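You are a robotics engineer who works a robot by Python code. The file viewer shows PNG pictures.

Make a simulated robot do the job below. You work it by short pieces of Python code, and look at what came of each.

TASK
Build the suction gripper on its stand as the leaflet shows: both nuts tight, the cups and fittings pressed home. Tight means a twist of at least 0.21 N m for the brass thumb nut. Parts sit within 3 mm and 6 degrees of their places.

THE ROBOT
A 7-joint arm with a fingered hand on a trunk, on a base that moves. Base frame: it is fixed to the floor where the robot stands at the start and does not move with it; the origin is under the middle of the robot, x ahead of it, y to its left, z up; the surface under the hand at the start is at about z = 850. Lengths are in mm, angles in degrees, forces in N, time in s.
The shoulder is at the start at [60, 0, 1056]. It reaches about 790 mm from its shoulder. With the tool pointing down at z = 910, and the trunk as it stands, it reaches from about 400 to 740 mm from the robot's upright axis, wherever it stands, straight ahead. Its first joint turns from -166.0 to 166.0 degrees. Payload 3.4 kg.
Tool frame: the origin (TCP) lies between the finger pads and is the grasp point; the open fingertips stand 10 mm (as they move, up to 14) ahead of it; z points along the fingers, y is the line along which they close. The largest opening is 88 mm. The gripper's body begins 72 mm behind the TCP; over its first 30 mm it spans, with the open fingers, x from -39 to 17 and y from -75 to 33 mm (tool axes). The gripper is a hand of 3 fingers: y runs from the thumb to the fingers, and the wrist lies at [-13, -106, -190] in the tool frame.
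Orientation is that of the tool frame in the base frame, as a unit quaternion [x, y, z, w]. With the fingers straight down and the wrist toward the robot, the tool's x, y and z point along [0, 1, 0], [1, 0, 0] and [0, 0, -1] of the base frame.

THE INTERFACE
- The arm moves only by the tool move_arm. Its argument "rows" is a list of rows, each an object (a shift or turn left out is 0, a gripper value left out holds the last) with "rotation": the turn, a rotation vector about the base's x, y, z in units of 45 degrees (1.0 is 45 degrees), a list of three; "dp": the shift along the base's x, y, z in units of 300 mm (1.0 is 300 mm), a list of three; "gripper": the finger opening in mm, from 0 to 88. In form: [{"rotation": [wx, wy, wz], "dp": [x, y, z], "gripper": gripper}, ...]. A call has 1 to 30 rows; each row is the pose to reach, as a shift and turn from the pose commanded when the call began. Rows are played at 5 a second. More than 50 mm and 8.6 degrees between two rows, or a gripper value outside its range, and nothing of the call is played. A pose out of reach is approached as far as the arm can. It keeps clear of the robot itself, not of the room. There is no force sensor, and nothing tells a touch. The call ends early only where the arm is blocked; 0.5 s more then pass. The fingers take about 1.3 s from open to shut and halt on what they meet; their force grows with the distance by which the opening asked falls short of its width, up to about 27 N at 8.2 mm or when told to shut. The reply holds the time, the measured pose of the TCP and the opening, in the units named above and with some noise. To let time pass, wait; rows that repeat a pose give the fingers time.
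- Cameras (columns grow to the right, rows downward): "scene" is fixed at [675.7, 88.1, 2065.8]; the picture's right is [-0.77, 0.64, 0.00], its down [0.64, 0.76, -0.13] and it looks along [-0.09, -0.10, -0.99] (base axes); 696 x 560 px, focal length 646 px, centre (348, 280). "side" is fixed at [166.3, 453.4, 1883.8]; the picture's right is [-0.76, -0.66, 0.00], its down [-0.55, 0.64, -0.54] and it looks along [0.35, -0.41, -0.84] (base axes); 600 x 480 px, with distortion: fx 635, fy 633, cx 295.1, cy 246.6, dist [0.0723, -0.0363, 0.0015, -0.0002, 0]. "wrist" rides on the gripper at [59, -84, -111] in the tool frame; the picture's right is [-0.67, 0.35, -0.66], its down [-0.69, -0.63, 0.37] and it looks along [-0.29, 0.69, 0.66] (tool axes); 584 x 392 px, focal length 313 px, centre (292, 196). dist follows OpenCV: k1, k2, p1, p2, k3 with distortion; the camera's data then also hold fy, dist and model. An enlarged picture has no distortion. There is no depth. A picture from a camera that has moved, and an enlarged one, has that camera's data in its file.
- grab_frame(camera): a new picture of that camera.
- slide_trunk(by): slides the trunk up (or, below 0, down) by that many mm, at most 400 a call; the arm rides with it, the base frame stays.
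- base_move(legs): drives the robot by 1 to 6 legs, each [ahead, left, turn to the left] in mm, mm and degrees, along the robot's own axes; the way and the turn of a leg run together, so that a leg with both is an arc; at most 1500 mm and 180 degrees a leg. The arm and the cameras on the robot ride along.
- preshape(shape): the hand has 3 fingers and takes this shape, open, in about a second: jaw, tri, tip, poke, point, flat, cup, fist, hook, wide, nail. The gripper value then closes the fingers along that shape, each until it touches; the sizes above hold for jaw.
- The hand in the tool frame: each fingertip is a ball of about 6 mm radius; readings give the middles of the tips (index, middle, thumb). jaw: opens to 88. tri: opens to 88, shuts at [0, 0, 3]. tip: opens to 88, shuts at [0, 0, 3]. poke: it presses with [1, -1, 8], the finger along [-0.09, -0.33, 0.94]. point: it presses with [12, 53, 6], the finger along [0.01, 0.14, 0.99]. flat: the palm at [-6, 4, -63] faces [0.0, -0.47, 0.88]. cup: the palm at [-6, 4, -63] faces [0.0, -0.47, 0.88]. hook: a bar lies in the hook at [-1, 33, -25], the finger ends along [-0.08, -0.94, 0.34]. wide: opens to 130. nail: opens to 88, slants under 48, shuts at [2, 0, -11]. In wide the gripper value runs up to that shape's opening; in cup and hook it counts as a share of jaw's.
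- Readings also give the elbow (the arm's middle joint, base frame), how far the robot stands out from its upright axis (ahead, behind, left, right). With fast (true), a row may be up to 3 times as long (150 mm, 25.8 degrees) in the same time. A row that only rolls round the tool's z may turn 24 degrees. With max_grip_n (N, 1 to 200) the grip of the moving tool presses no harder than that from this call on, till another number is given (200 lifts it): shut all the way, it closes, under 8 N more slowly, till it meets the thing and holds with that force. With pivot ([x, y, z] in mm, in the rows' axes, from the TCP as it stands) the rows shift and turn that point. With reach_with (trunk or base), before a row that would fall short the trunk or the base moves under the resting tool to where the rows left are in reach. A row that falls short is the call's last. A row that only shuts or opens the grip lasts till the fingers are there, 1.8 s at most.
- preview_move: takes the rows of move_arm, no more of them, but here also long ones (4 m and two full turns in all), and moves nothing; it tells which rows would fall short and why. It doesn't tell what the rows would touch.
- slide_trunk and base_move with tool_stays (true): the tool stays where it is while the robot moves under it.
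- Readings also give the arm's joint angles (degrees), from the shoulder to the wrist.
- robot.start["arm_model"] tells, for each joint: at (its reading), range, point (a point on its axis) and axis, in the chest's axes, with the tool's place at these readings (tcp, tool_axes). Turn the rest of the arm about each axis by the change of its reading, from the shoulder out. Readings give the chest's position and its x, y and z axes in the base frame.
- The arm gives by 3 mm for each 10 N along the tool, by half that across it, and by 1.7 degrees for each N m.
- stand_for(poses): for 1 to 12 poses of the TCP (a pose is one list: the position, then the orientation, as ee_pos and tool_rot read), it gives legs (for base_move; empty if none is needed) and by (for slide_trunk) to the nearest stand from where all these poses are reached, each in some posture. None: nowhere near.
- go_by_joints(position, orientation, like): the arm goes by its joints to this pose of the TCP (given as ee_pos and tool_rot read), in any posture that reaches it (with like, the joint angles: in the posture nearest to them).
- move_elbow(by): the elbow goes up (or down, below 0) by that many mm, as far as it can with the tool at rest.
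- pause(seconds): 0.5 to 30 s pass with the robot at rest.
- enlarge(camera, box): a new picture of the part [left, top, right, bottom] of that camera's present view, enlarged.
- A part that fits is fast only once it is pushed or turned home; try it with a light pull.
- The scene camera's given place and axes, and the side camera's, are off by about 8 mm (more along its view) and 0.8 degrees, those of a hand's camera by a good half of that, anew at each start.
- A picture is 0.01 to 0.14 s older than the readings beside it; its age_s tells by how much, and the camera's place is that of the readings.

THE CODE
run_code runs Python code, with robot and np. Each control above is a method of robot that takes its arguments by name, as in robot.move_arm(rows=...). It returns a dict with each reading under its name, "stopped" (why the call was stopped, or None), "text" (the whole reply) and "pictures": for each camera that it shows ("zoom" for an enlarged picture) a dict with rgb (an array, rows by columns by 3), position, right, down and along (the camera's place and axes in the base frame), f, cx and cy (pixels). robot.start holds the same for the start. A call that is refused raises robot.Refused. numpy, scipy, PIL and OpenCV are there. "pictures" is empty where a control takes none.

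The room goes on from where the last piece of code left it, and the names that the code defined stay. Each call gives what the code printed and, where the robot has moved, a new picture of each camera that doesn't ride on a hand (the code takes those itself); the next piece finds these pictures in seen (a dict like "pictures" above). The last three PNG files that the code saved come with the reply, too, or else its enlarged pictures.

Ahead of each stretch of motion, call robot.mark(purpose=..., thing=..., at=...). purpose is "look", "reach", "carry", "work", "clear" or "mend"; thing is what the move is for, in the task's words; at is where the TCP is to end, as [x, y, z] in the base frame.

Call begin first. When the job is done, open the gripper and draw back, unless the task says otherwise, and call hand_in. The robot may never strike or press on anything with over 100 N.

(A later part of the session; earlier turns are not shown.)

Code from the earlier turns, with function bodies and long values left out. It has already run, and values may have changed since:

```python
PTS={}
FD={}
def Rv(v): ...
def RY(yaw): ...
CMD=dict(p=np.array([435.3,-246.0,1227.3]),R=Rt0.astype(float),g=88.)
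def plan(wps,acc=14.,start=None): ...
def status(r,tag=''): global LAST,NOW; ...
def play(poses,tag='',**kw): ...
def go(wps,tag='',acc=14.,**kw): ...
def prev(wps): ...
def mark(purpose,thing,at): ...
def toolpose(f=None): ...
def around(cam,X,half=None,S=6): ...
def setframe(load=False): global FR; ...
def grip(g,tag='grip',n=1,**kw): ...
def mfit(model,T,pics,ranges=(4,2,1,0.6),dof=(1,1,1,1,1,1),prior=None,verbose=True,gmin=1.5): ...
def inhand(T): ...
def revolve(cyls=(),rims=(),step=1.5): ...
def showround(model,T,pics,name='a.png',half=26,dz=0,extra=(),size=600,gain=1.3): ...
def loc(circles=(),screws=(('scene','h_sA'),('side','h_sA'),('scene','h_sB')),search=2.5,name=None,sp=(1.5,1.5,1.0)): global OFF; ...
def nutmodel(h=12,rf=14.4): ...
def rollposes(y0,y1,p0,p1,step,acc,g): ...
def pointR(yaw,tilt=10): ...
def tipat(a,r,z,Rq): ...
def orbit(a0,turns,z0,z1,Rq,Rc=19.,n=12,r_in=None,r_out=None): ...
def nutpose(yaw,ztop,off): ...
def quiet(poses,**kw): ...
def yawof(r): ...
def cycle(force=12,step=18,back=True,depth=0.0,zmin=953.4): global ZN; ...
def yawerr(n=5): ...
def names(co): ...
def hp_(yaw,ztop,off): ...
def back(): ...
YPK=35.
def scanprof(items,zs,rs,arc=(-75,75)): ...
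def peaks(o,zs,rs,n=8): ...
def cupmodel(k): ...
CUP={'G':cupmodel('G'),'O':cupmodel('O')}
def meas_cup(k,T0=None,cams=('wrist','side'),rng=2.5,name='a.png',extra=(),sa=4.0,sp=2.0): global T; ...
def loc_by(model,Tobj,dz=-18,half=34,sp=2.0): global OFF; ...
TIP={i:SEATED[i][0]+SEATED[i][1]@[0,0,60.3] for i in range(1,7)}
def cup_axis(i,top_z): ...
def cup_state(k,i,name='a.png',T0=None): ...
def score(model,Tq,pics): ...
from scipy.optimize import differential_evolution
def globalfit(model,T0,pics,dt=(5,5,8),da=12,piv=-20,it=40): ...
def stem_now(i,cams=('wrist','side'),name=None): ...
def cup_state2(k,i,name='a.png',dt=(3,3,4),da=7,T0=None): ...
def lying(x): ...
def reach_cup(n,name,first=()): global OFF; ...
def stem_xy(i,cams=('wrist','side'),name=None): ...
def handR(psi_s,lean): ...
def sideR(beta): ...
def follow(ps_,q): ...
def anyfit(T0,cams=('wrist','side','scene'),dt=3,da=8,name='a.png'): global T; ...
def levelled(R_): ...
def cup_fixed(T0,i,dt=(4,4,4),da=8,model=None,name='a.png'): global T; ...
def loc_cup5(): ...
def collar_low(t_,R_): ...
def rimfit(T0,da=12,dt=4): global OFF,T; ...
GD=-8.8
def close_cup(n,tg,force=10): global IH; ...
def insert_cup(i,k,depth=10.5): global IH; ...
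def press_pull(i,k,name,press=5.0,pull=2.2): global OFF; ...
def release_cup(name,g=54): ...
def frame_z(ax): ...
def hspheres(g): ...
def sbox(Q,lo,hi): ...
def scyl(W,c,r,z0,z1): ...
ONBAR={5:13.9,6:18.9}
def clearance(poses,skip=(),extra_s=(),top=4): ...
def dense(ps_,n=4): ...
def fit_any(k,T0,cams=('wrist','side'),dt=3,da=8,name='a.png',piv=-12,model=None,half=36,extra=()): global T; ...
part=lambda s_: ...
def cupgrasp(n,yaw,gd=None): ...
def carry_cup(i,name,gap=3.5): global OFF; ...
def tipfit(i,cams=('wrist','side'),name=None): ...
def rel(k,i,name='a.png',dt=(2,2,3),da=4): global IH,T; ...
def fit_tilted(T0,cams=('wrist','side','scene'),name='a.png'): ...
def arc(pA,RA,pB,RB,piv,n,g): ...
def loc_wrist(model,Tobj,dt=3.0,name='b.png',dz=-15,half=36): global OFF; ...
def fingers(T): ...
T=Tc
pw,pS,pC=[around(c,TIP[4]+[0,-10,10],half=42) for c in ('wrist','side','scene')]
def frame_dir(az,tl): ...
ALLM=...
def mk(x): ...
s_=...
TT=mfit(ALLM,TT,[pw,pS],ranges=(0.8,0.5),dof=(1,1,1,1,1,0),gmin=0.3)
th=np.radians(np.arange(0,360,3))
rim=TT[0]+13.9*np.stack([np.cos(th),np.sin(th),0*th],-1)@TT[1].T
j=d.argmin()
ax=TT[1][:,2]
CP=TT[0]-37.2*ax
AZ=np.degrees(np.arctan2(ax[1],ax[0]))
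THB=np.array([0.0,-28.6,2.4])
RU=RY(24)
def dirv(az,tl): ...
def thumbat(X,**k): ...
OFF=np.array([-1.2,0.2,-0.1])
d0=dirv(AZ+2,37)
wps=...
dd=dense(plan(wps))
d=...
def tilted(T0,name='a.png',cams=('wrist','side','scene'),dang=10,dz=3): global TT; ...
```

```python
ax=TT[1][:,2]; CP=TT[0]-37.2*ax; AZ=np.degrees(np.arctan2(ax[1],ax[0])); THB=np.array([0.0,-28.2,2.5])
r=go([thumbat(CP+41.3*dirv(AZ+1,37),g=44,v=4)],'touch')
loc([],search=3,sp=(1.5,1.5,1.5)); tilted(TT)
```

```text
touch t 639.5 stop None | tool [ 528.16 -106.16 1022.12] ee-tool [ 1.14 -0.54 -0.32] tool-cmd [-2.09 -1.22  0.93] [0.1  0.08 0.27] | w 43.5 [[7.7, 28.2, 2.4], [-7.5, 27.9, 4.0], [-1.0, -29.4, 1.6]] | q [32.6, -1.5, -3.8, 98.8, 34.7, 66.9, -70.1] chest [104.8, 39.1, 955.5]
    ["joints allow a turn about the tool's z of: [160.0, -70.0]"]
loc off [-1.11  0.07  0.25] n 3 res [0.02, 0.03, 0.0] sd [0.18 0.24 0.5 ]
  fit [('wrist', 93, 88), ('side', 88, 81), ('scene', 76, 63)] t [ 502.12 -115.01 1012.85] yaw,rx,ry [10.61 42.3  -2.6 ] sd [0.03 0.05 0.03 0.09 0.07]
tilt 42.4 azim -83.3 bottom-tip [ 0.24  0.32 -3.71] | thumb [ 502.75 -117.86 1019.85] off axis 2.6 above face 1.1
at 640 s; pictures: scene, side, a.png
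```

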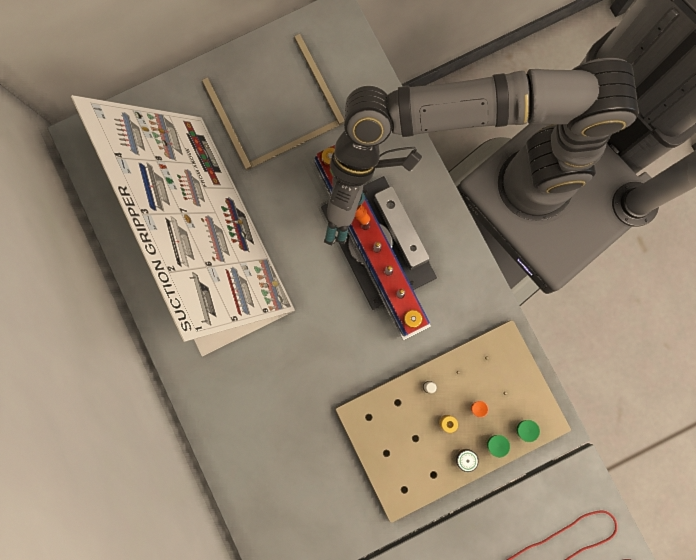

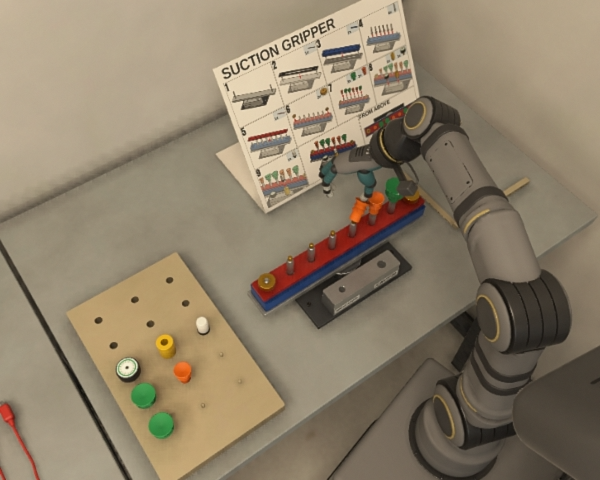

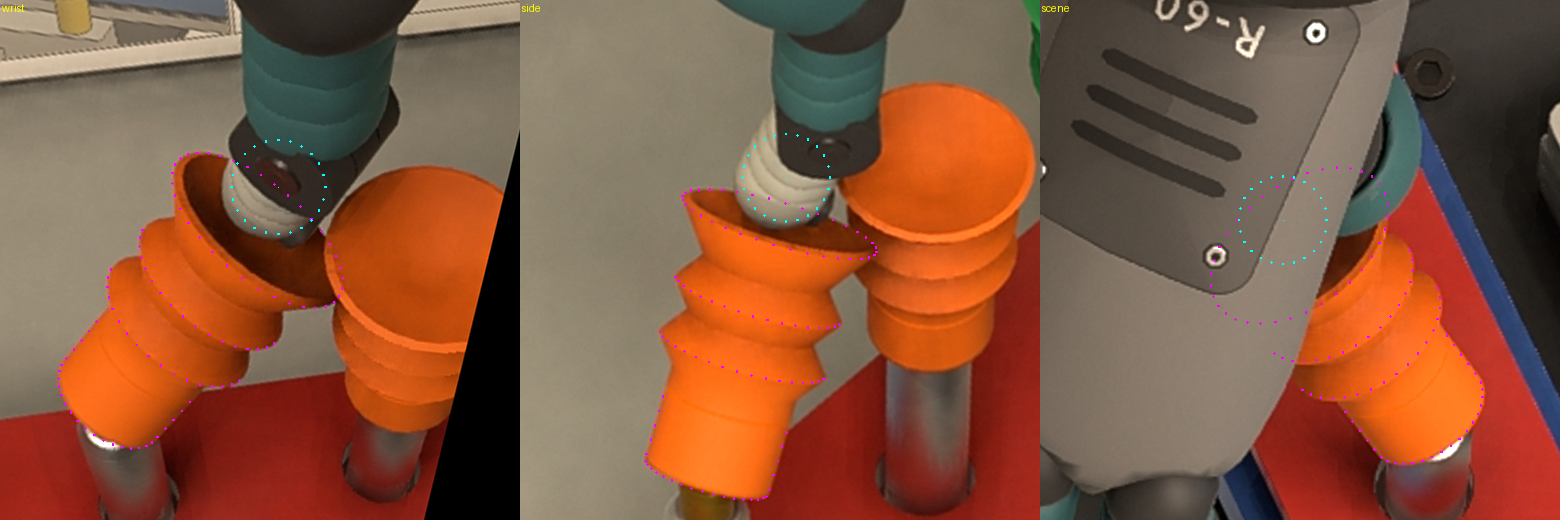

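```python
def thumbarc(t0,t1,n,rho0,rho1,C0,C1):
    out=[]
    for s_ in (1-np.cos(np.pi*np.arange(1,n+1)/n))/2:
        out.append(thumbat(C0+(C1-C0)*s_+(rho0+(rho1-rho0)*s_)*dirv(AZ+1,t0+(t1-t0)*s_),g=44.))
    return out
OFF=np.array([-1.38,0.59,-0.35]); CP1=np.array([TIP[4][0]+0.2,TIP[4][1]-0.3,CP[2]])
r=play(thumbarc(37,19,5,41.3,41.3,CP,CP1),'steer 1')
Tg=(CP1+37.2*dirv(AZ,27),frame_dir(AZ,27))
loc([],search=3,sp=(1.5,1.5,1.5)); tilted(Tg,dang=18)
```

```text
steer 1 t 645.2 stop None | tool [ 528.08  -95.26 1028.02] ee-tool [ 1.02 -0.94 -0.92] tool-cmd [-0.35 -2.13  0.76] [0.13 0.08 0.29] | w 44.1 [[7.7, 28.2, 2.4], [-7.5, 27.9, 4.0], [-1.0, -29.4, 1.6]] | q [31.8, -3.2, -3.0, 99.6, 34.0, 66.8, -68.2] chest [104.7, 39.1, 955.4]
    ["joints allow a turn about the tool's z of: [160.0, -80.0]"]
loc off [-0.76 -0.14 -0.26] n 3 res [0.03, 0.01, 0.05] sd [0.18 0.24 0.5 ]
  fit [('wrist', 93, 85), ('side', 95, 91), ('scene', 72, 61)] t [ 496.92 -107.1  1016.71] yaw,rx,ry [12.39 28.39 -9.  ] sd [0.03 0.06 0.04 0.09 0.06]
tilt 29.7 azim -96.0 bottom-tip [-0.08  1.65 -4.68] | thumb [ 501.29 -106.27 1025.4 ] off axis 6.9 above face 0.9
at 646 s; pictures: scene, side, a.png
```

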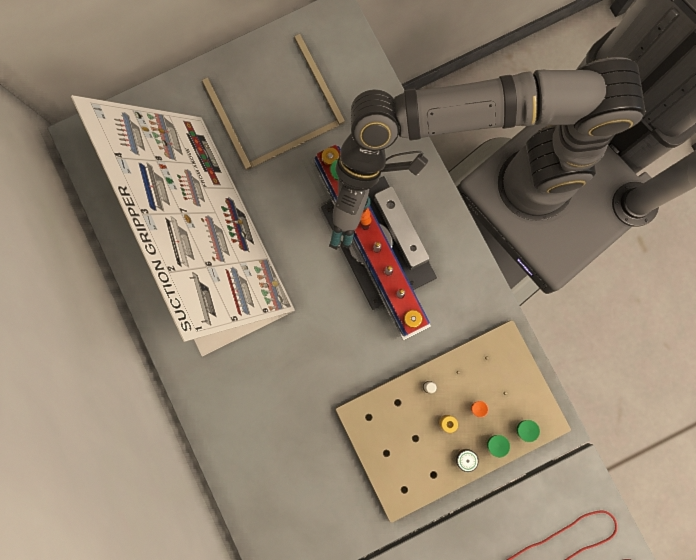

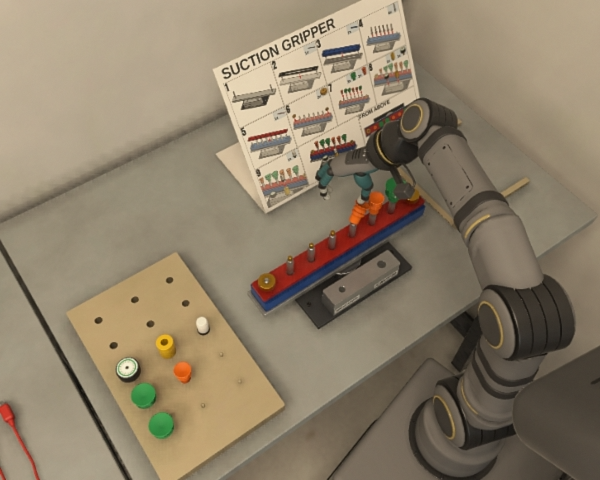

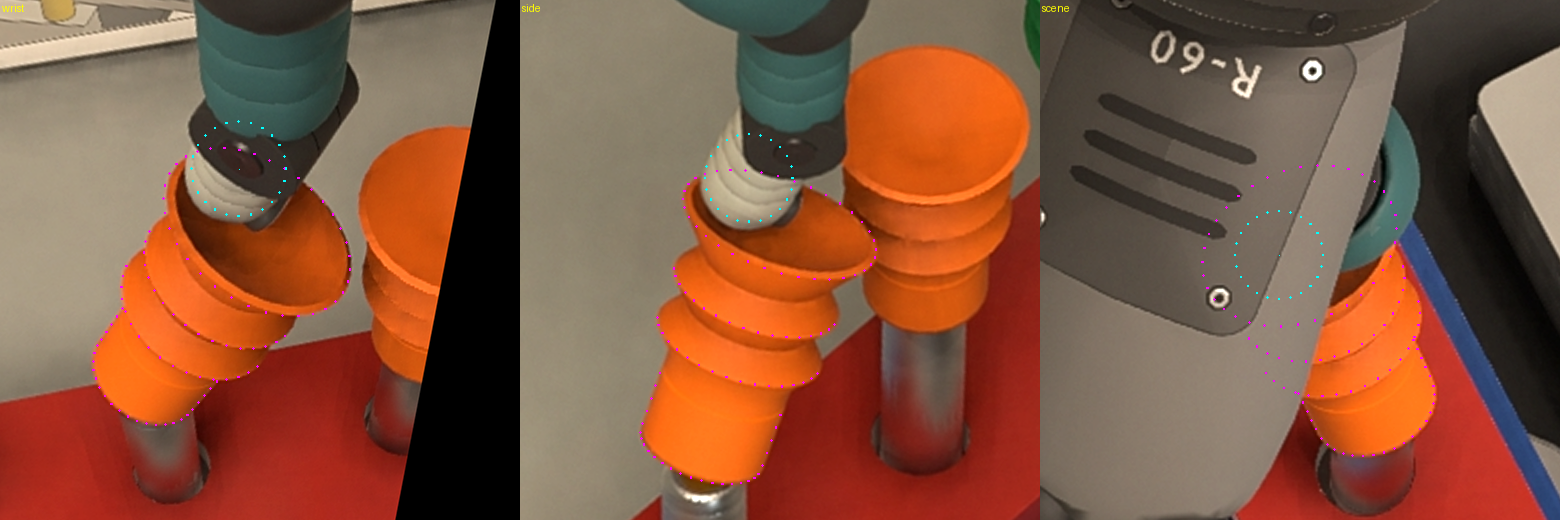

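```python
t_,R_=toolpose(); th=t_+R_@NOW['tips'][2]
tgt=np.array([498.9,-97.5,1025.6])
r=go([dict(p=CMD['p']+tgt-th,R=RU,g=44,v=3)],'steer 2')
Tg=(TIP[4]+[0,0,-6]+37.2*dirv(-95,16),frame_dir(-95,16))
loc([],search=3,sp=(1.5,1.5,1.5)); tilted(Tg,dang=18,dz=4)
```

```text
steer 2 t 650.8 stop None | tool [ 526.19  -85.78 1027.57] ee-tool [ 1.01 -0.82  0.23] tool-cmd [ 0.15 -1.43  0.11] [0.07 0.12 0.24] | w 43.3 [[7.7, 28.2, 2.4], [-7.5, 27.9, 4.0], [-1.0, -29.4, 1.6]] | q [31.3, -4.7, -2.4, 101.2, 33.9, 66.1, -67.3] chest [104.8, 39.2, 955.4]
    ["joints allow a turn about the tool's z of: [150.0, -80.0]"]
loc off [-0.49  0.19 -0.29] n 3 res [0.01, 0.01, 0.01] sd [0.18 0.23 0.5 ]
  fit [('wrist', 93, 87), ('side', 96, 92), ('scene', 62, 31)] t [ 505.06  -87.   1017.99] yaw,rx,ry [-5.87 -4.66  9.68] sd [0.04 0.03 0.05 0.06 0.07]
tilt 10.7 azim 19.6 bottom-tip [-0.4   1.11 -7.63] | thumb [ 499.16  -97.15 1025.6 ] off axis 12.7 above face -0.2
at 651 s; pictures: scene, side, a.png
```

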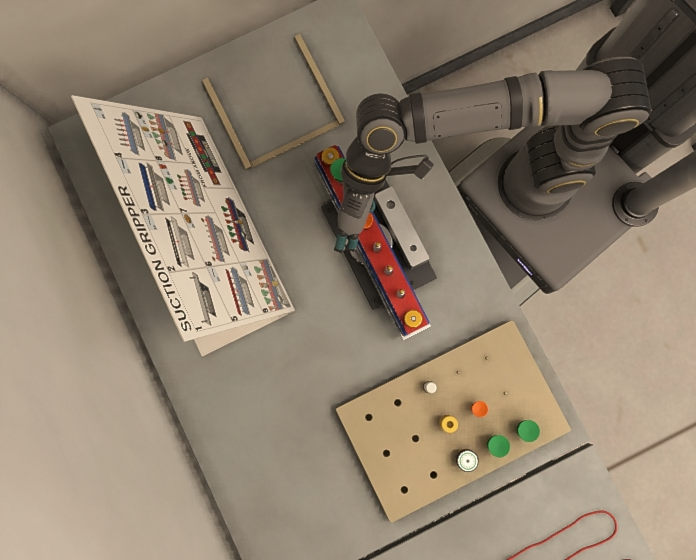

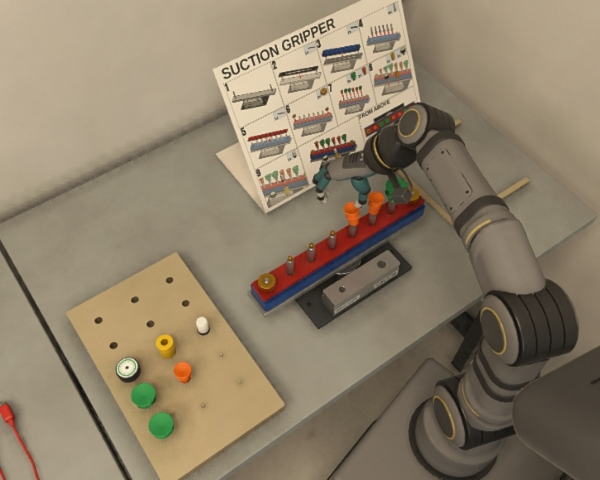

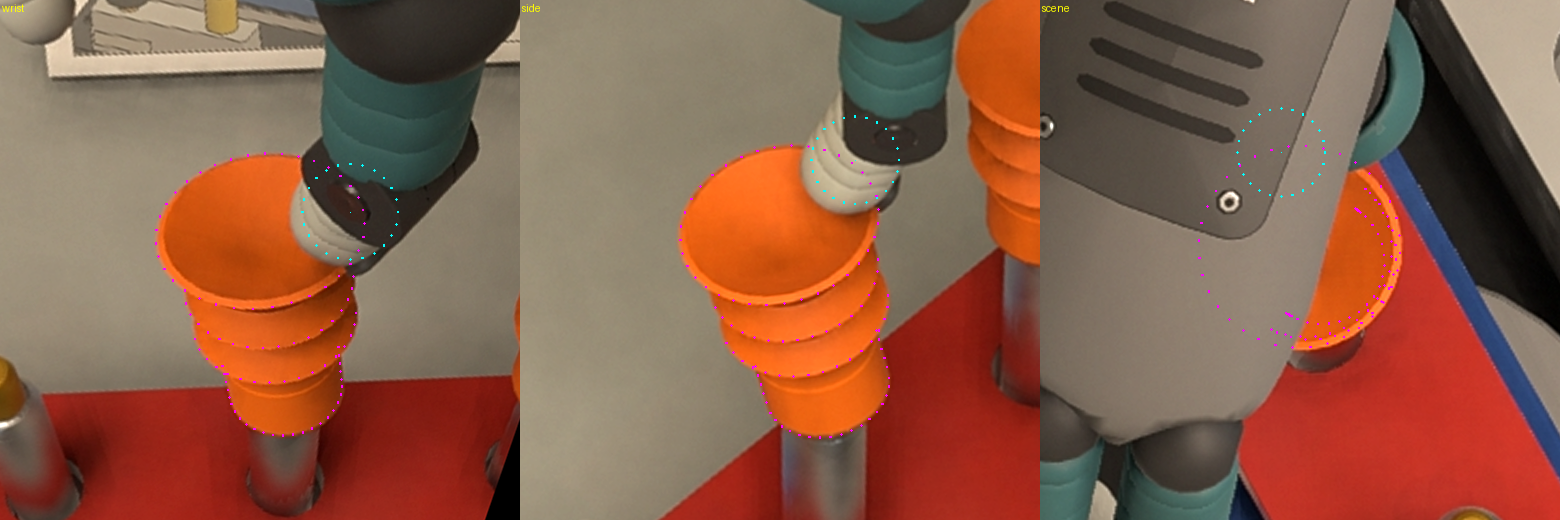

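```python
t_,R_=toolpose(); th=t_+R_@np.array([-0.3,-28.8,2.1]); z_free=-0.3
AXY=np.array([499.3,-90.0])
r=go([dict(p=CMD['p']+np.r_[AXY,1024.4]-th,R=RU,g=44,v=3,r=1.5),dict(p=CMD['p']+np.r_[AXY,1020.8]-th,R=RU,g=44,v=2)],'steer 3')
Tg=(TIP[4]+[0,0,-9+37.2],np.eye(3))
loc([],search=3,sp=(1.5,1.5,1.5)); tilted(Tg,dang=14,dz=3); print('give',OFF[2]-z_free)
```

```text
steer 3 t 656.5 stop None | tool [ 524.64  -79.49 1023.29] ee-tool [0.56 0.49 1.21] tool-cmd [-1.29 -1.39  0.14] [0.09 0.04 0.27] | w 43.9 [[7.7, 28.2, 2.4], [-7.5, 27.9, 4.0], [-0.1, -29.9, 1.7]] | q [30.9, -5.7, -2.0, 102.9, 33.8, 65.0, -66.9] chest [104.7, 39.1, 955.4]
    ["joints allow a turn about the tool's z of: [150.0, -80.0]"]
loc off [-1.42  0.18  0.03] n 3 res [0.11, 0.18, 0.05] sd [0.18 0.23 0.51]
  fit [('wrist', 91, 84), ('side', 93, 88), ('scene', 39, 27)] t [ 503.68  -85.34 1016.77] yaw,rx,ry [ 0.37 -6.19  6.7 ] sd [0.04 0.02 0.05 0.06 0.07]
tilt 9.1 azim 42.9 bottom-tip [ 0.43  1.09 -9.03] | thumb [ 497.3   -90.29 1021.48] off axis 8.7 above face -2.6
give 0.3296736932097019
at 657 s; pictures: scene, side, a.png
```

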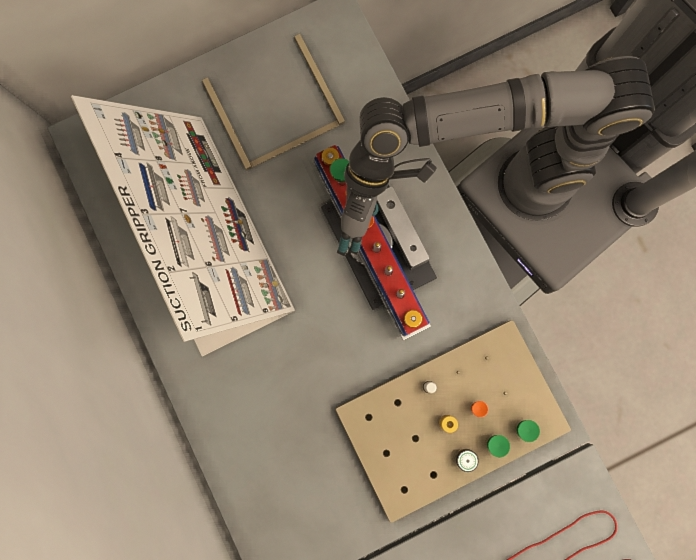

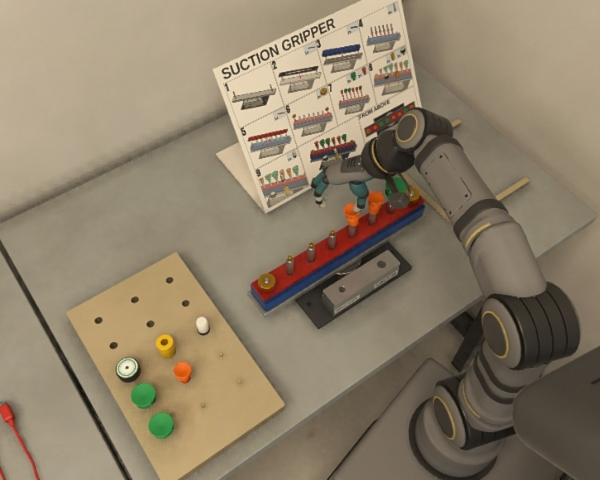

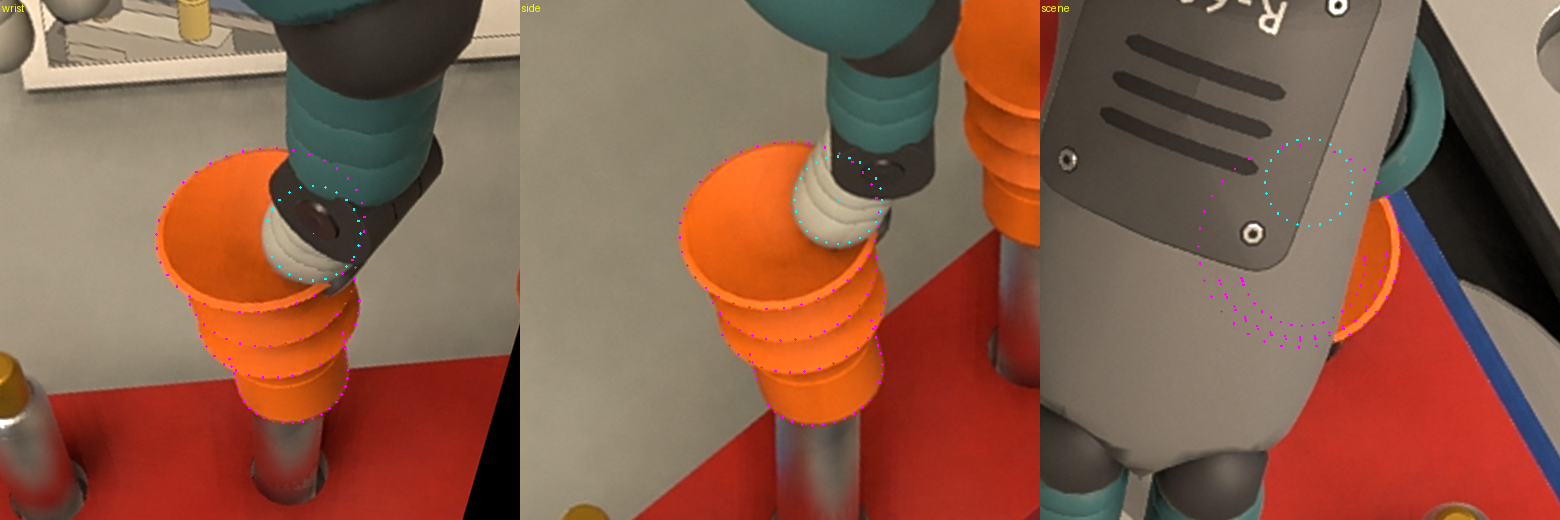

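```python
t_,R_=toolpose(); th=t_+R_@np.array([-0.3,-28.8,2.1]); print(th)
mark('work','orange cup (press home)',CMD['p']+[2,1.5,-4])
r=go([dict(p=CMD['p']+np.r_[500.6,-88.4,1021.6]-th,R=RU,g=44,v=3,r=1),dict(p=CMD['p']+np.r_[500.2,-88.9,1017.2]-th,R=RU,g=44,v=2)],'press 1')
loc([],search=3,sp=(1.5,1.5,2.5)); tilted(TT,dang=12,dz=3); print('give',OFF[2]-z_free)
```

```text
[ 498.38  -90.02 1021.08]
press 1 t 658.5 stop None | tool [ 524.92  -77.97 1021.67] ee-tool [ 1.98 -0.93  0.23] tool-cmd [-2.83 -1.01  2.4 ] [-0.02  0.19  0.17] | w 44.9 [[7.7, 28.2, 2.4], [-7.5, 27.9, 4.0], [-1.2, -31.8, 1.8]] | q [30.7, -5.6, -1.9, 103.2, 33.7, 64.5, -66.8] chest [104.4, 39.1, 955.5]
    ["joints allow a turn about the tool's z of: [160.0, -80.0]"]
loc off [-2.37  0.17  1.56] n 3 res [0.07, 0.08, 0.06] sd [0.18 0.23 0.52]
  fit [('wrist', 91, 82), ('side', 96, 91), ('scene', 40, 15)] t [ 503.82  -86.74 1015.19] yaw,rx,ry [ 0.13 -5.23  4.1 ] sd [0.04 0.03 0.07 0.07 0.07]
tilt 6.6 azim 51.9 bottom-tip [  2.22   0.31 -10.83] | thumb [ 496.85  -90.92 1019.13] off axis 8.5 above face -3.0
give 1.860555794316997
at 659 s; pictures: scene, side, a.png
```

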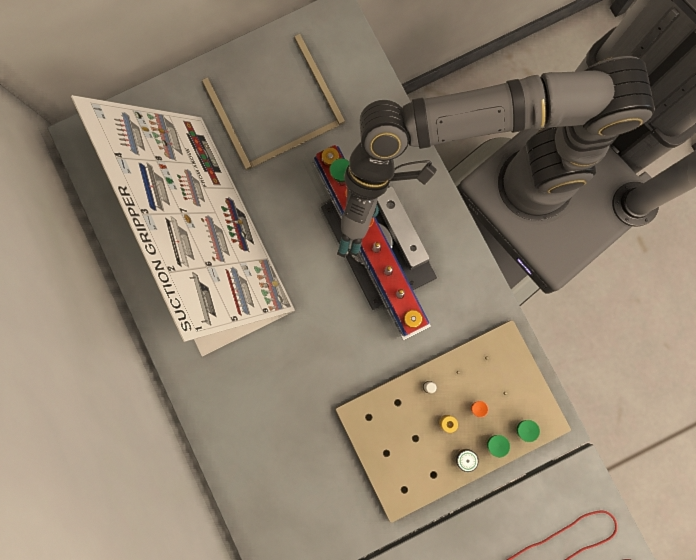

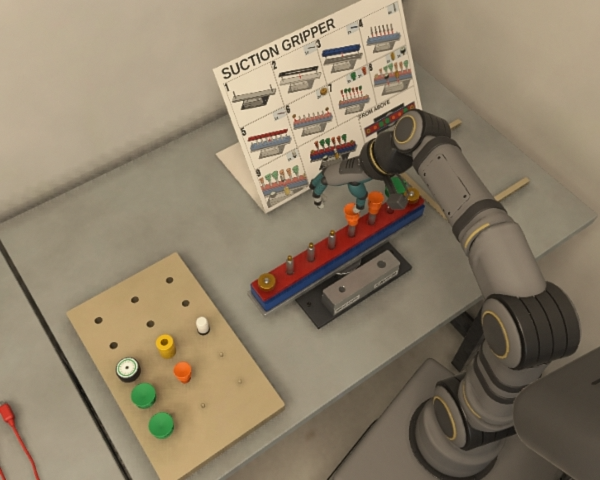

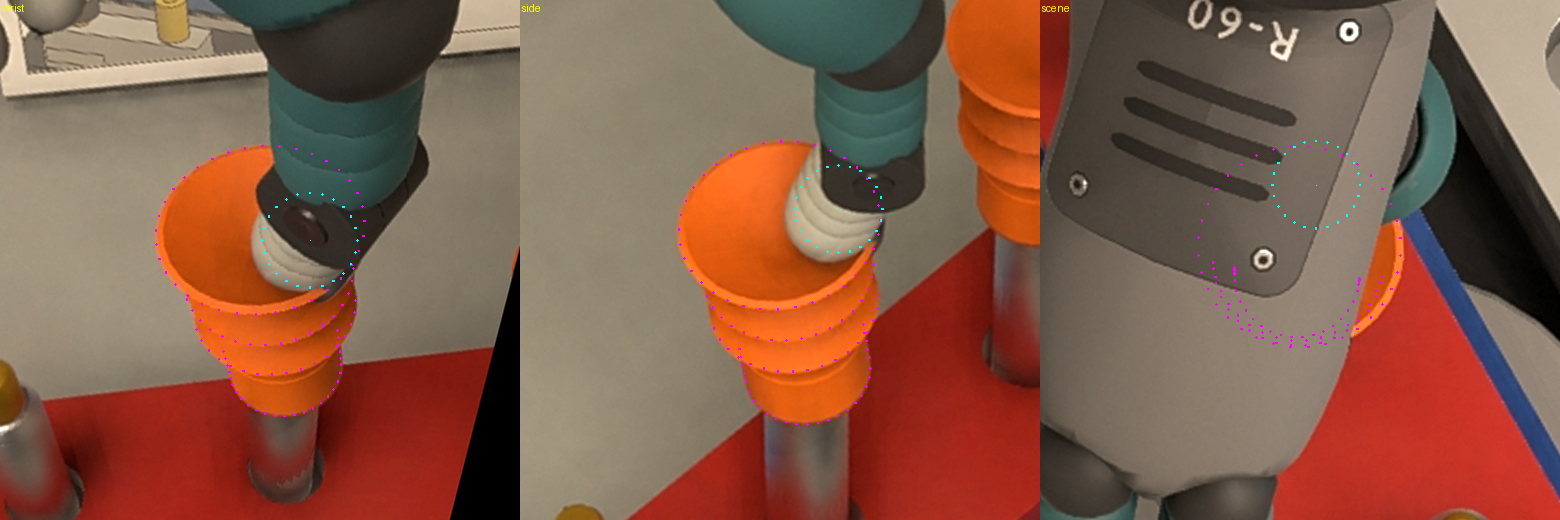

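```python
th=CMD['p']+np.array([-1.0,0.2,-0.3])+RU@np.array([-0.3,-28.6,2.3])
r=go([dict(p=CMD['p']+np.r_[498.6,-89.8,1021.5]-th,R=RU,g=44,v=3,r=1),dict(p=CMD['p']+np.r_[499.5,-89.8,1025.0]-th,R=RU,g=44,v=3)],'ease')
OFF=np.array([-1.0,0.2,-0.3])
loc([],search=3,sp=(1.5,1.5,2.5)); tilted(TT,dang=12,dz=3); Tc=T; stem_xy(4); T=Tc
```

```text
ease t 661.1 stop None | tool [ 525.54  -78.01 1027.66] ee-tool [-0.64 -1.29 -0.86] tool-cmd [-0.96  0.08  0.06] [0.2  0.04 0.25] | w 40.6 [[7.7, 28.2, 2.4], [-7.5, 27.9, 4.0], [1.2, -23.8, 2.7]] | q [30.8, -5.6, -2.1, 102.2, 33.7, 65.5, -66.5] chest [104.9, 39.2, 955.5]
    ["joints allow a turn about the tool's z of: [150.0, -80.0]"]
loc off [-1.61  0.69 -0.87] n 3 res [0.07, 0.03, 0.04] sd [0.18 0.23 0.52]
  fit [('wrist', 94, 89), ('side', 94, 87), ('scene', 41, 32)] t [ 500.84  -89.59 1015.77] yaw,rx,ry [-0.06 -0.3  -0.21] sd [0.03 0.03 0.05 0.06 0.06]
tilt 0.4 azim 124.8 bottom-tip [  2.03   0.65 -10.5 ] | thumb [ 502.7   -86.08 1024.02] off axis 4.0 above face 2.3
 stem 4 foot [1.49 0.29] tip [ 1.6   0.3  60.35]
at 661 s; pictures: scene, side, a.png
```

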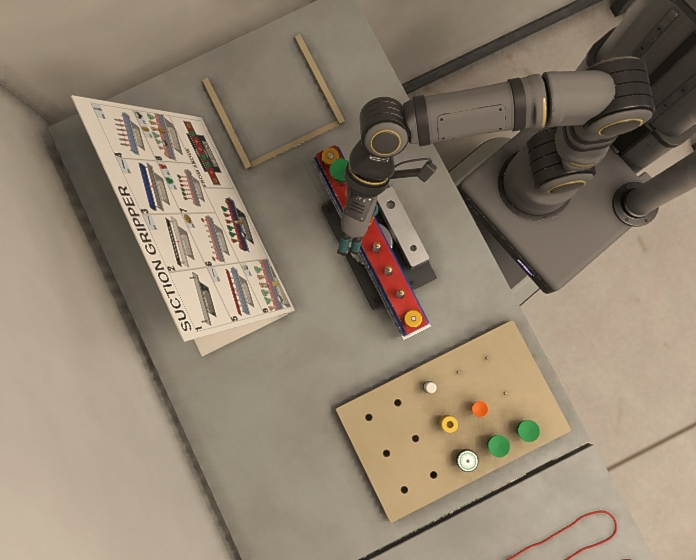

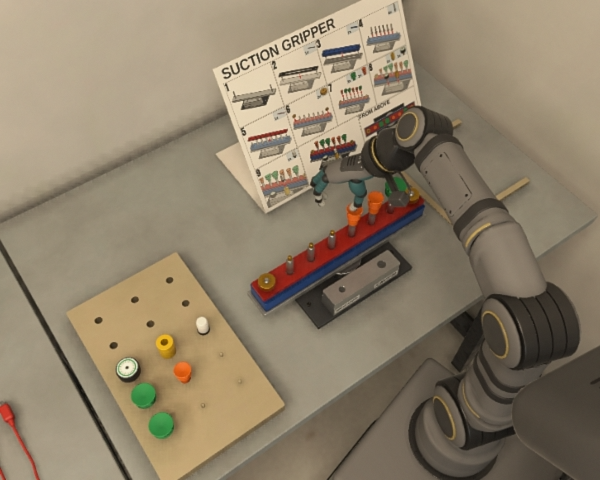

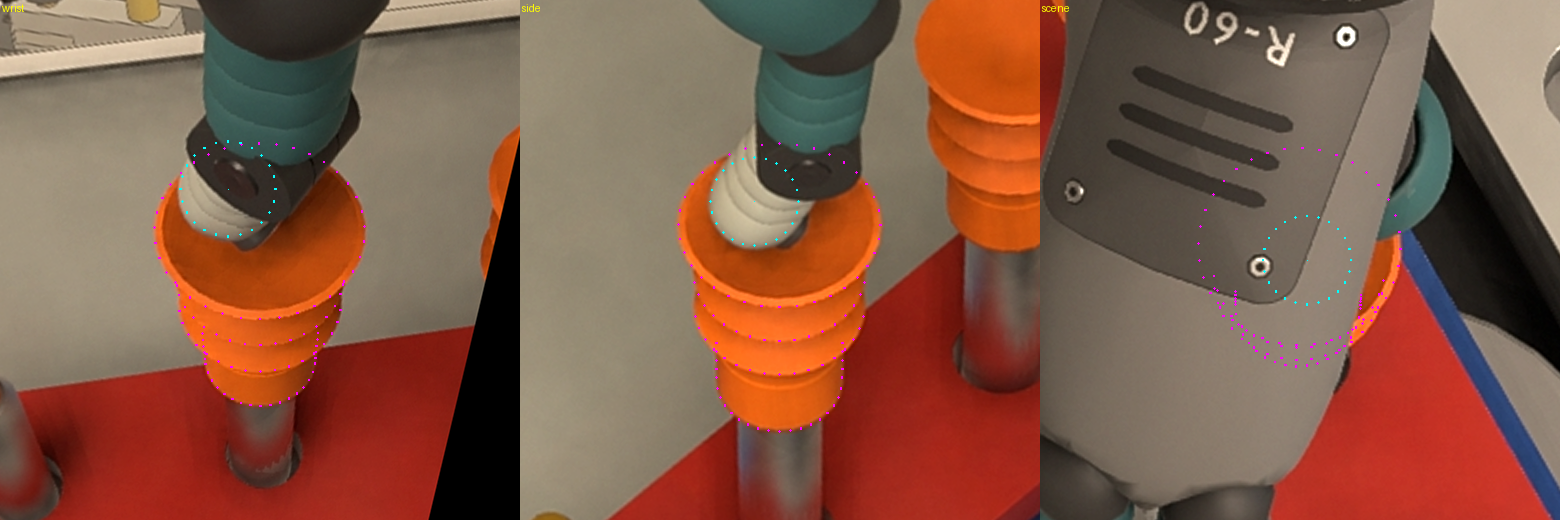

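```python
IHW=np.array([-0.9,0.6,-5.3]); PG=TT[0]-RU@IHW; OFF=np.array([-1.4,0.5,-0.5])
wps=[dict(p=CMD['p']+[-3,-1,3.5],R=RU,g=48,v=8,r=3),dict(p=PG-OFF+[0,0,20],R=RU,g=48,v=12,r=6),dict(p=PG-OFF,R=RU,g=48,v=7)]
ONBAR[4]=13.9; TIP[4]=np.r_[TT[0][:2],TIP[4][2]]; clearance(dense(plan(wps))[3:])
mark('reach','orange cup',PG)
r=go(wps,'round cup')
loc([],search=3,sp=(1.5,1.5,1.5)); meas_cup('O',T0=TT)
```

```text
clear: [((5.8, 'tt', 2), 'cup4'), ((17.7, 'tt', 20), 'cup5'), ((22.9, 'it', 20), 'stem3'), ((24.3, 'mt', 20), 'stem4')]
round cup t 662.8 stop None | tool [ 500.14  -90.3  1010.42] ee-tool [1.56 1.9  1.88] tool-cmd [-1.19 -0.79 -0.55] [ 0.17 -0.05  0.34] | w 47.1 [[8.1, 28.8, 2.6], [-6.9, 30.2, 2.3], [-0.2, -30.2, 2.8]] | q [32.0, -8.5, -4.7, 108.0, 34.9, 65.2, -71.7] chest [104.8, 39.2, 955.4]
    ["joints allow a turn about the tool's z of: [180.0, -80.0]"]
loc off [-0.68  0.63 -0.04] n 3 res [0.01, 0.08, 0.08] sd [0.18 0.23 0.51]
  fit [('wrist', 89, 86), ('side', 88, 87)] t [ 501.04  -89.81 1015.5 ] yaw,rx,ry [-0.06 -0.3  -0.3 ] sd [0.04 0.03 0.05 0.06 0.07]
in hand [-1.   -0.01 -4.56] axis [ 0.53 -0.04] | bottom [501.24 -90.   978.3 ] tilt [-0.3  0.3]
at 663 s; pictures: scene, side, a.png
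```

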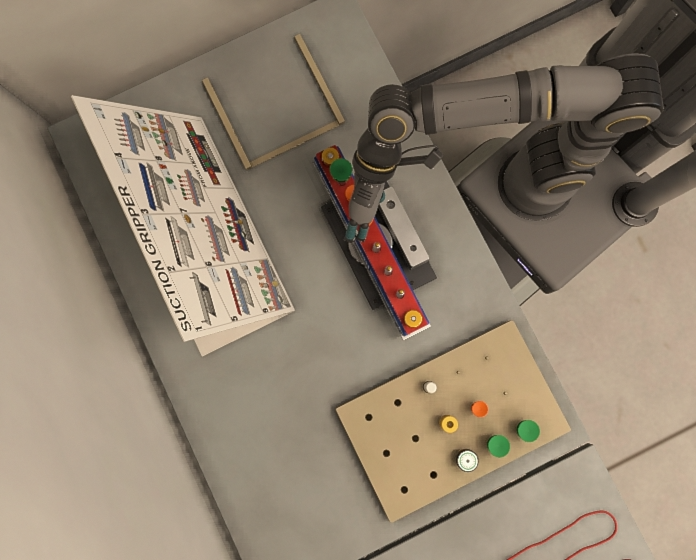

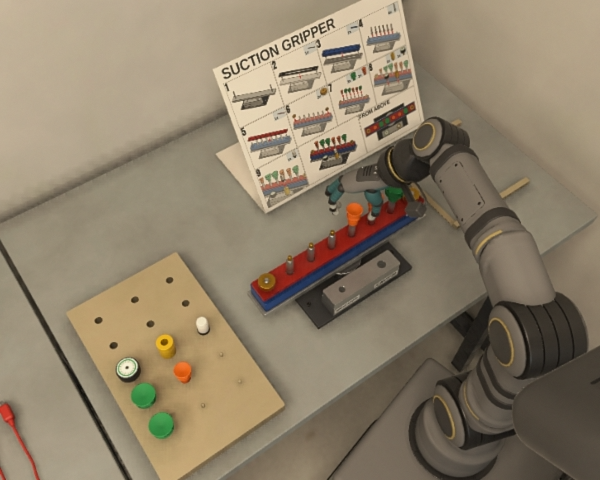

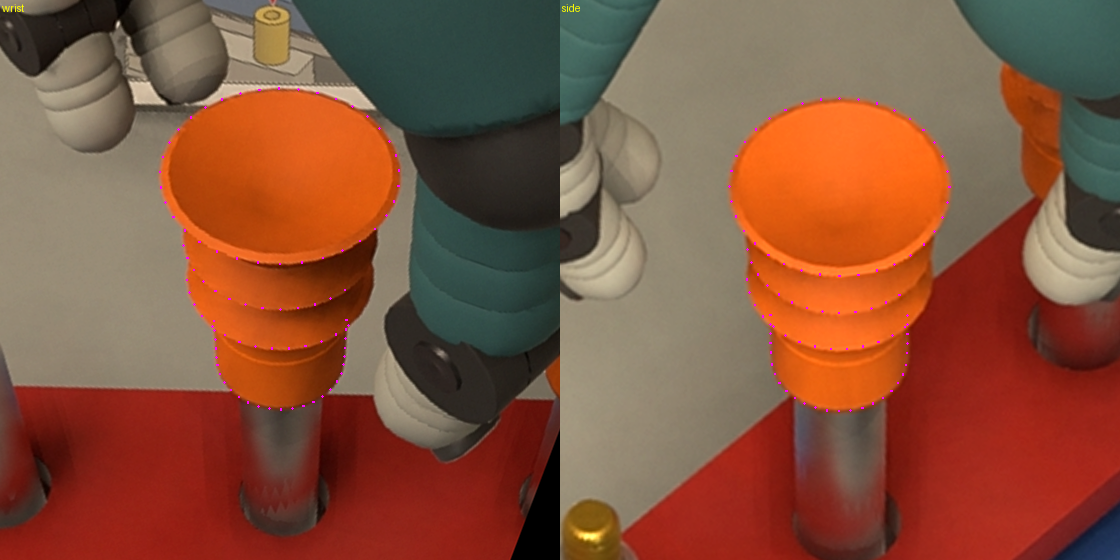

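```python
r=grip(0,'close',max_grip_n=7)
loc([],search=3,sp=(1.5,1.5,1.5)); meas_cup('O',T0=T,name=None); IH=inhand(T); fingers(T)
if np.degrees(np.arccos(T[1][2,2]))<4 and T[0][2]<1017:
    ok=press_pull(4,'O','orange cup',press=5.2); fingers(T); print(ok)
else: meas_cup('O',T0=T)
```

```text
close t 664.7 stop None | tool [ 500.06  -90.2  1010.34] ee-tool [1.54 1.9  1.86] tool-cmd [-1.26 -0.69 -0.63] [ 0.17 -0.06  0.35] | w 16.5 [[6.8, 11.4, 2.6], [-5.9, 14.0, 2.4], [-0.2, -15.8, 1.5]] | q [32.0, -8.5, -4.7, 108.1, 34.9, 65.2, -71.7] chest [104.8, 39.2, 955.4]
    ["joints allow a turn about the tool's z of: [180.0, -80.0]"]
loc off [-0.7   0.83 -0.25] n 3 res [0.03, 0.06, 0.03] sd [0.18 0.23 0.51]
  fit [('wrist', 85, 78), ('side', 88, 83)] t [ 501.35  -89.88 1015.69] yaw,rx,ry [-0.06 -0.19  0.06] sd [0.04 0.04 0.06 0.07 0.08]
in hand [-1.38  0.18 -4.97] axis [0.28 0.26] | bottom [501.31 -90.01 978.49] tilt [0.06 0.19]
fingers r,z: [[13.9, -7.5], [14.6, -7.3], [16.0, -6.5]]
press t 665.8 stop None | tool [ 500.99  -89.66 1009.9 ] ee-tool [-0.39 -0.54  0.6 ] tool-cmd [-0.34 -0.15  4.13] [ 0.32 -0.23  0.32] | w 17.4 [[6.8, 11.4, 2.6], [-5.9, 14.0, 2.4], [0.0, -15.2, 0.9]] | q [32.0, -8.4, -4.9, 108.3, 35.3, 64.9, -72.2] chest [104.4, 39.5, 955.6]
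    ["joints allow a turn about the tool's z of: [180.0, -90.0]"]
loc off [-0.97  0.85  3.95] n 3 res [0.02, 0.04, 0.02] sd [0.18 0.24 0.53]
  fit [('wrist', 83, 75), ('side', 88, 82)] t [ 500.66  -90.03 1016.04] yaw,rx,ry [-0.06  0.14 -0.23] sd [0.04 0.03 0.06 0.07 0.07]
in hand [-1.35 -0.25 -6.33] axis [0.16 0.07] | bottom [500.8  -89.94 978.84] tilt [-0.23 -0.14]
   => bottom - tip [ -0.03  -0.35 -10.23]
pull t 666.7 stop None | tool [ 499.85  -88.71 1011.94] ee-tool [ 0.05 -0.39 -1.24] tool-cmd [-1.47  0.8  -0.24] [0.51 0.11 0.41] | w 17.1 [[6.8, 10.9, 3.6], [-5.9, 14.0, 2.4], [0.0, -15.2, 0.9]] | q [32.0, -8.4, -4.9, 107.9, 35.0, 65.5, -71.7] chest [105.0, 39.1, 955.3]
    ["joints allow a turn about the tool's z of: [180.0, -80.0]"]
loc off [-1.1   1.09 -1.41] n 3 res [0.03, 0.07, 0.04] sd [0.18 0.24 0.53]
  fit [('wrist', 84, 73), ('side', 88, 82)] t [ 500.88  -89.84 1015.62] yaw,rx,ry [-0.06 -0.27  0.02] sd [0.04 0.03 0.06 0.07 0.08]
in hand [-1.52  0.02 -4.88] axis [0.75 0.24] | bottom [500.87 -90.01 978.42] tilt [0.02 0.27]
   => bottom - tip [  0.03  -0.42 -10.65]
PRESS 14 N depth 10.23 | PULL 4 N depth 10.65
fingers r,z: [[13.8, -8.3], [14.6, -7.3], [15.3, -5.8]]
True
at 667 s; pictures: scene, side, a.png, b.png
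```

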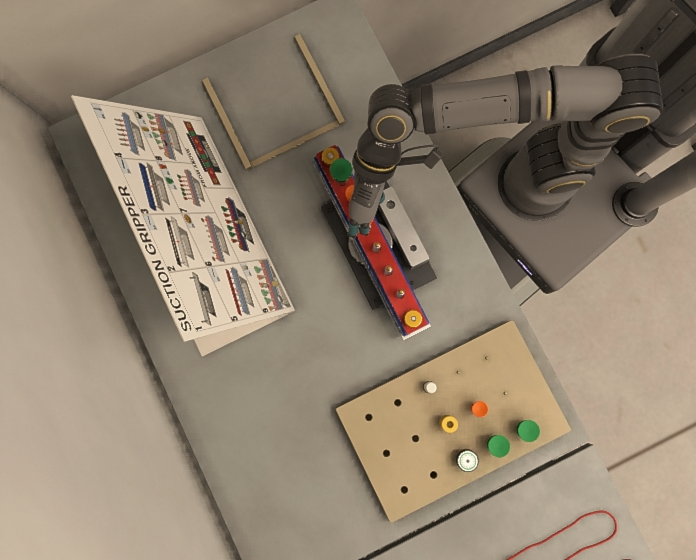

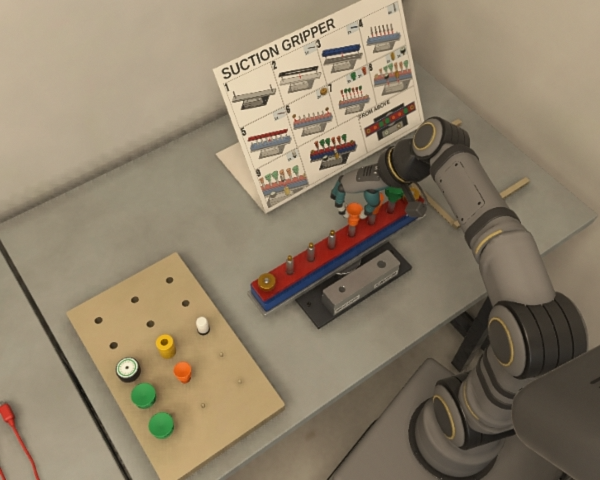

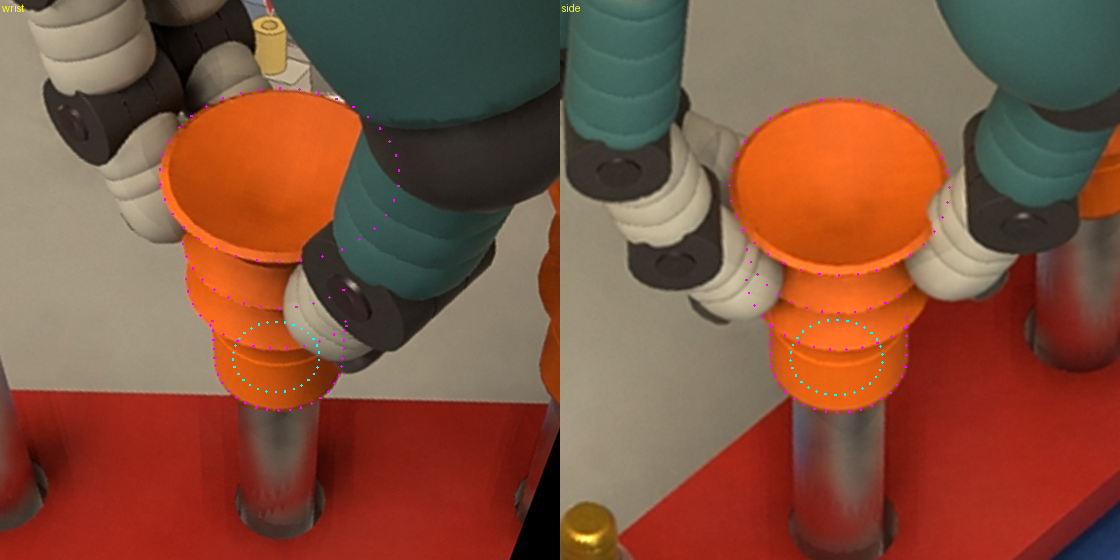

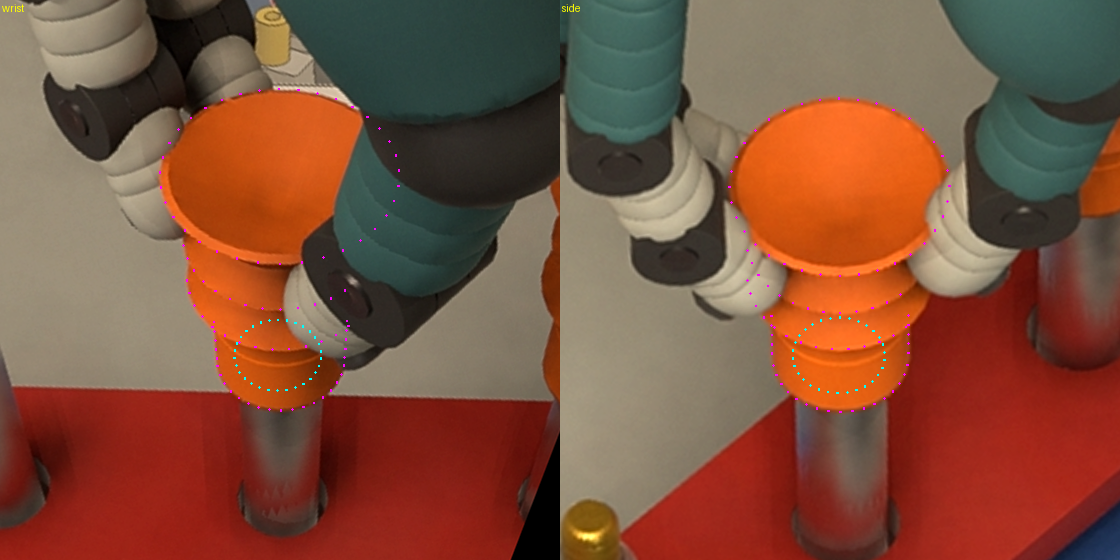

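```python
def cupgrasp(n,yaw,gd=None): return PTS[n]+[0,0,(GD if gd is None else gd)+3.3]-RY(yaw)@np.array([-0.5,0.5,0])
OFFTRAY=np.array([-3.0,1.5,0.6])
def reach_cup(n,name,first=(),dry=False):
    global OFF
    k_=n[0]; g_=54 if k_=='G' else 44; tg=cupgrasp(n,YPK); OFF=OFFTRAY.copy(); p_=first[-1]['p'] if first else CMD['p']
    top=tg+[0,0,66]-OFF; d=np.linalg.norm((top-p_)[:2]); mid=top+(p_-top)*min(0.55,150/d); mid[2]=max(p_[2]-14,1012)
    wps=list(first)+[dict(p=mid,R=RY(YPK),g=g_,v=44,r=60),dict(p=top,R=RY(YPK),g=g_,v=40,r=25),dict(p=tg+[0,0,16]-OFF,R=RY(YPK),g=g_,v=20,r=4),dict(p=tg-OFF,R=RY(YPK),g=g_,v=7)]
    prev(wps); clearance(dense(plan(wps)),top=5)
    if dry: return
    mark('reach',name,tg); r=go(wps,'to '+n)
    setframe(); FD[FR][:3]=OFF; loc_by(CUP[k_],(PTS[n],np.eye(3))); print('tool-tg',toolpose()[0]-tg); return tg
release_cup('orange cup',50)
tg=reach_cup('G3','green cup',first=[dict(p=CMD['p']+[0,0,36],R=CMD['R'],g=50,v=20,r=14)])
meas_cup('G',T0=(PTS['G3'].copy(),np.eye(3)),cams=('wrist',))
```

```text
open t 668.2 stop None | tool [ 499.76  -89.88 1014.01] ee-tool [ 0.14 -0.32 -1.01] tool-cmd [-1.56 -0.37  1.84] [0.41 0.14 0.32] | w 49.2 [[7.8, 31.3, 3.6], [-7.5, 30.8, 3.5], [-0.3, -31.2, 2.2]] | q [32.0, -8.4, -4.8, 107.6, 34.9, 65.7, -71.5] chest [104.8, 39.2, 955.4]
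    ["joints allow a turn about the tool's z of: [180.0, -80.0]"]
20 rows; every row is in reach
clear: [((8.2, 'mt', 74), 'G3'), ((9.9, 'mt', 2), 'cup4'), ((12.9, 'mt', 79), 'gau'), ((17.8, 'tI', 79), 'G2'), ((19.4, 'tt', 0), 'cup5')]
to G3 t 672.8 stop None | tool [569.74 346.45 905.51] ee-tool [ 1.76 -0.95 -0.11] tool-cmd [-1.39 -1.02  0.65] [0.45 0.05 0.46] | w 53.7 [[7.9, 32.4, 4.0], [-7.0, 31.8, 3.9], [-0.3, -34.7, 2.9]] | q [-4.7, 19.5, 36.2, 99.0, -23.3, 29.1, 17.0] chest [105.1, 39.7, 955.3]
    ["joints allow a turn about the tool's z of: [110.0, -100.0]"]
  fit [('wrist', 77, 75)] t [567.21 349.92 911.94] yaw,rx,ry [-0.  0.  0.] sd [0.12 0.03 0.15]
off [-1.39  0.42 -0.38]
tool-tg [ 1.61 -1.08 -0.98]
  fit [('wrist', 80, 77)] t [568.75 348.81 911.02] yaw,rx,ry [ 0.    0.14 -0.38] sd [0.11 0.03 0.14 0.11 0.09]
in hand [ 1.37 -0.25 -6.54] axis [ 0.51 -0.18] | bottom [568.99 348.9  873.82] tilt [-0.38 -0.14]
at 673 s; pictures: scene, side, a.png
```

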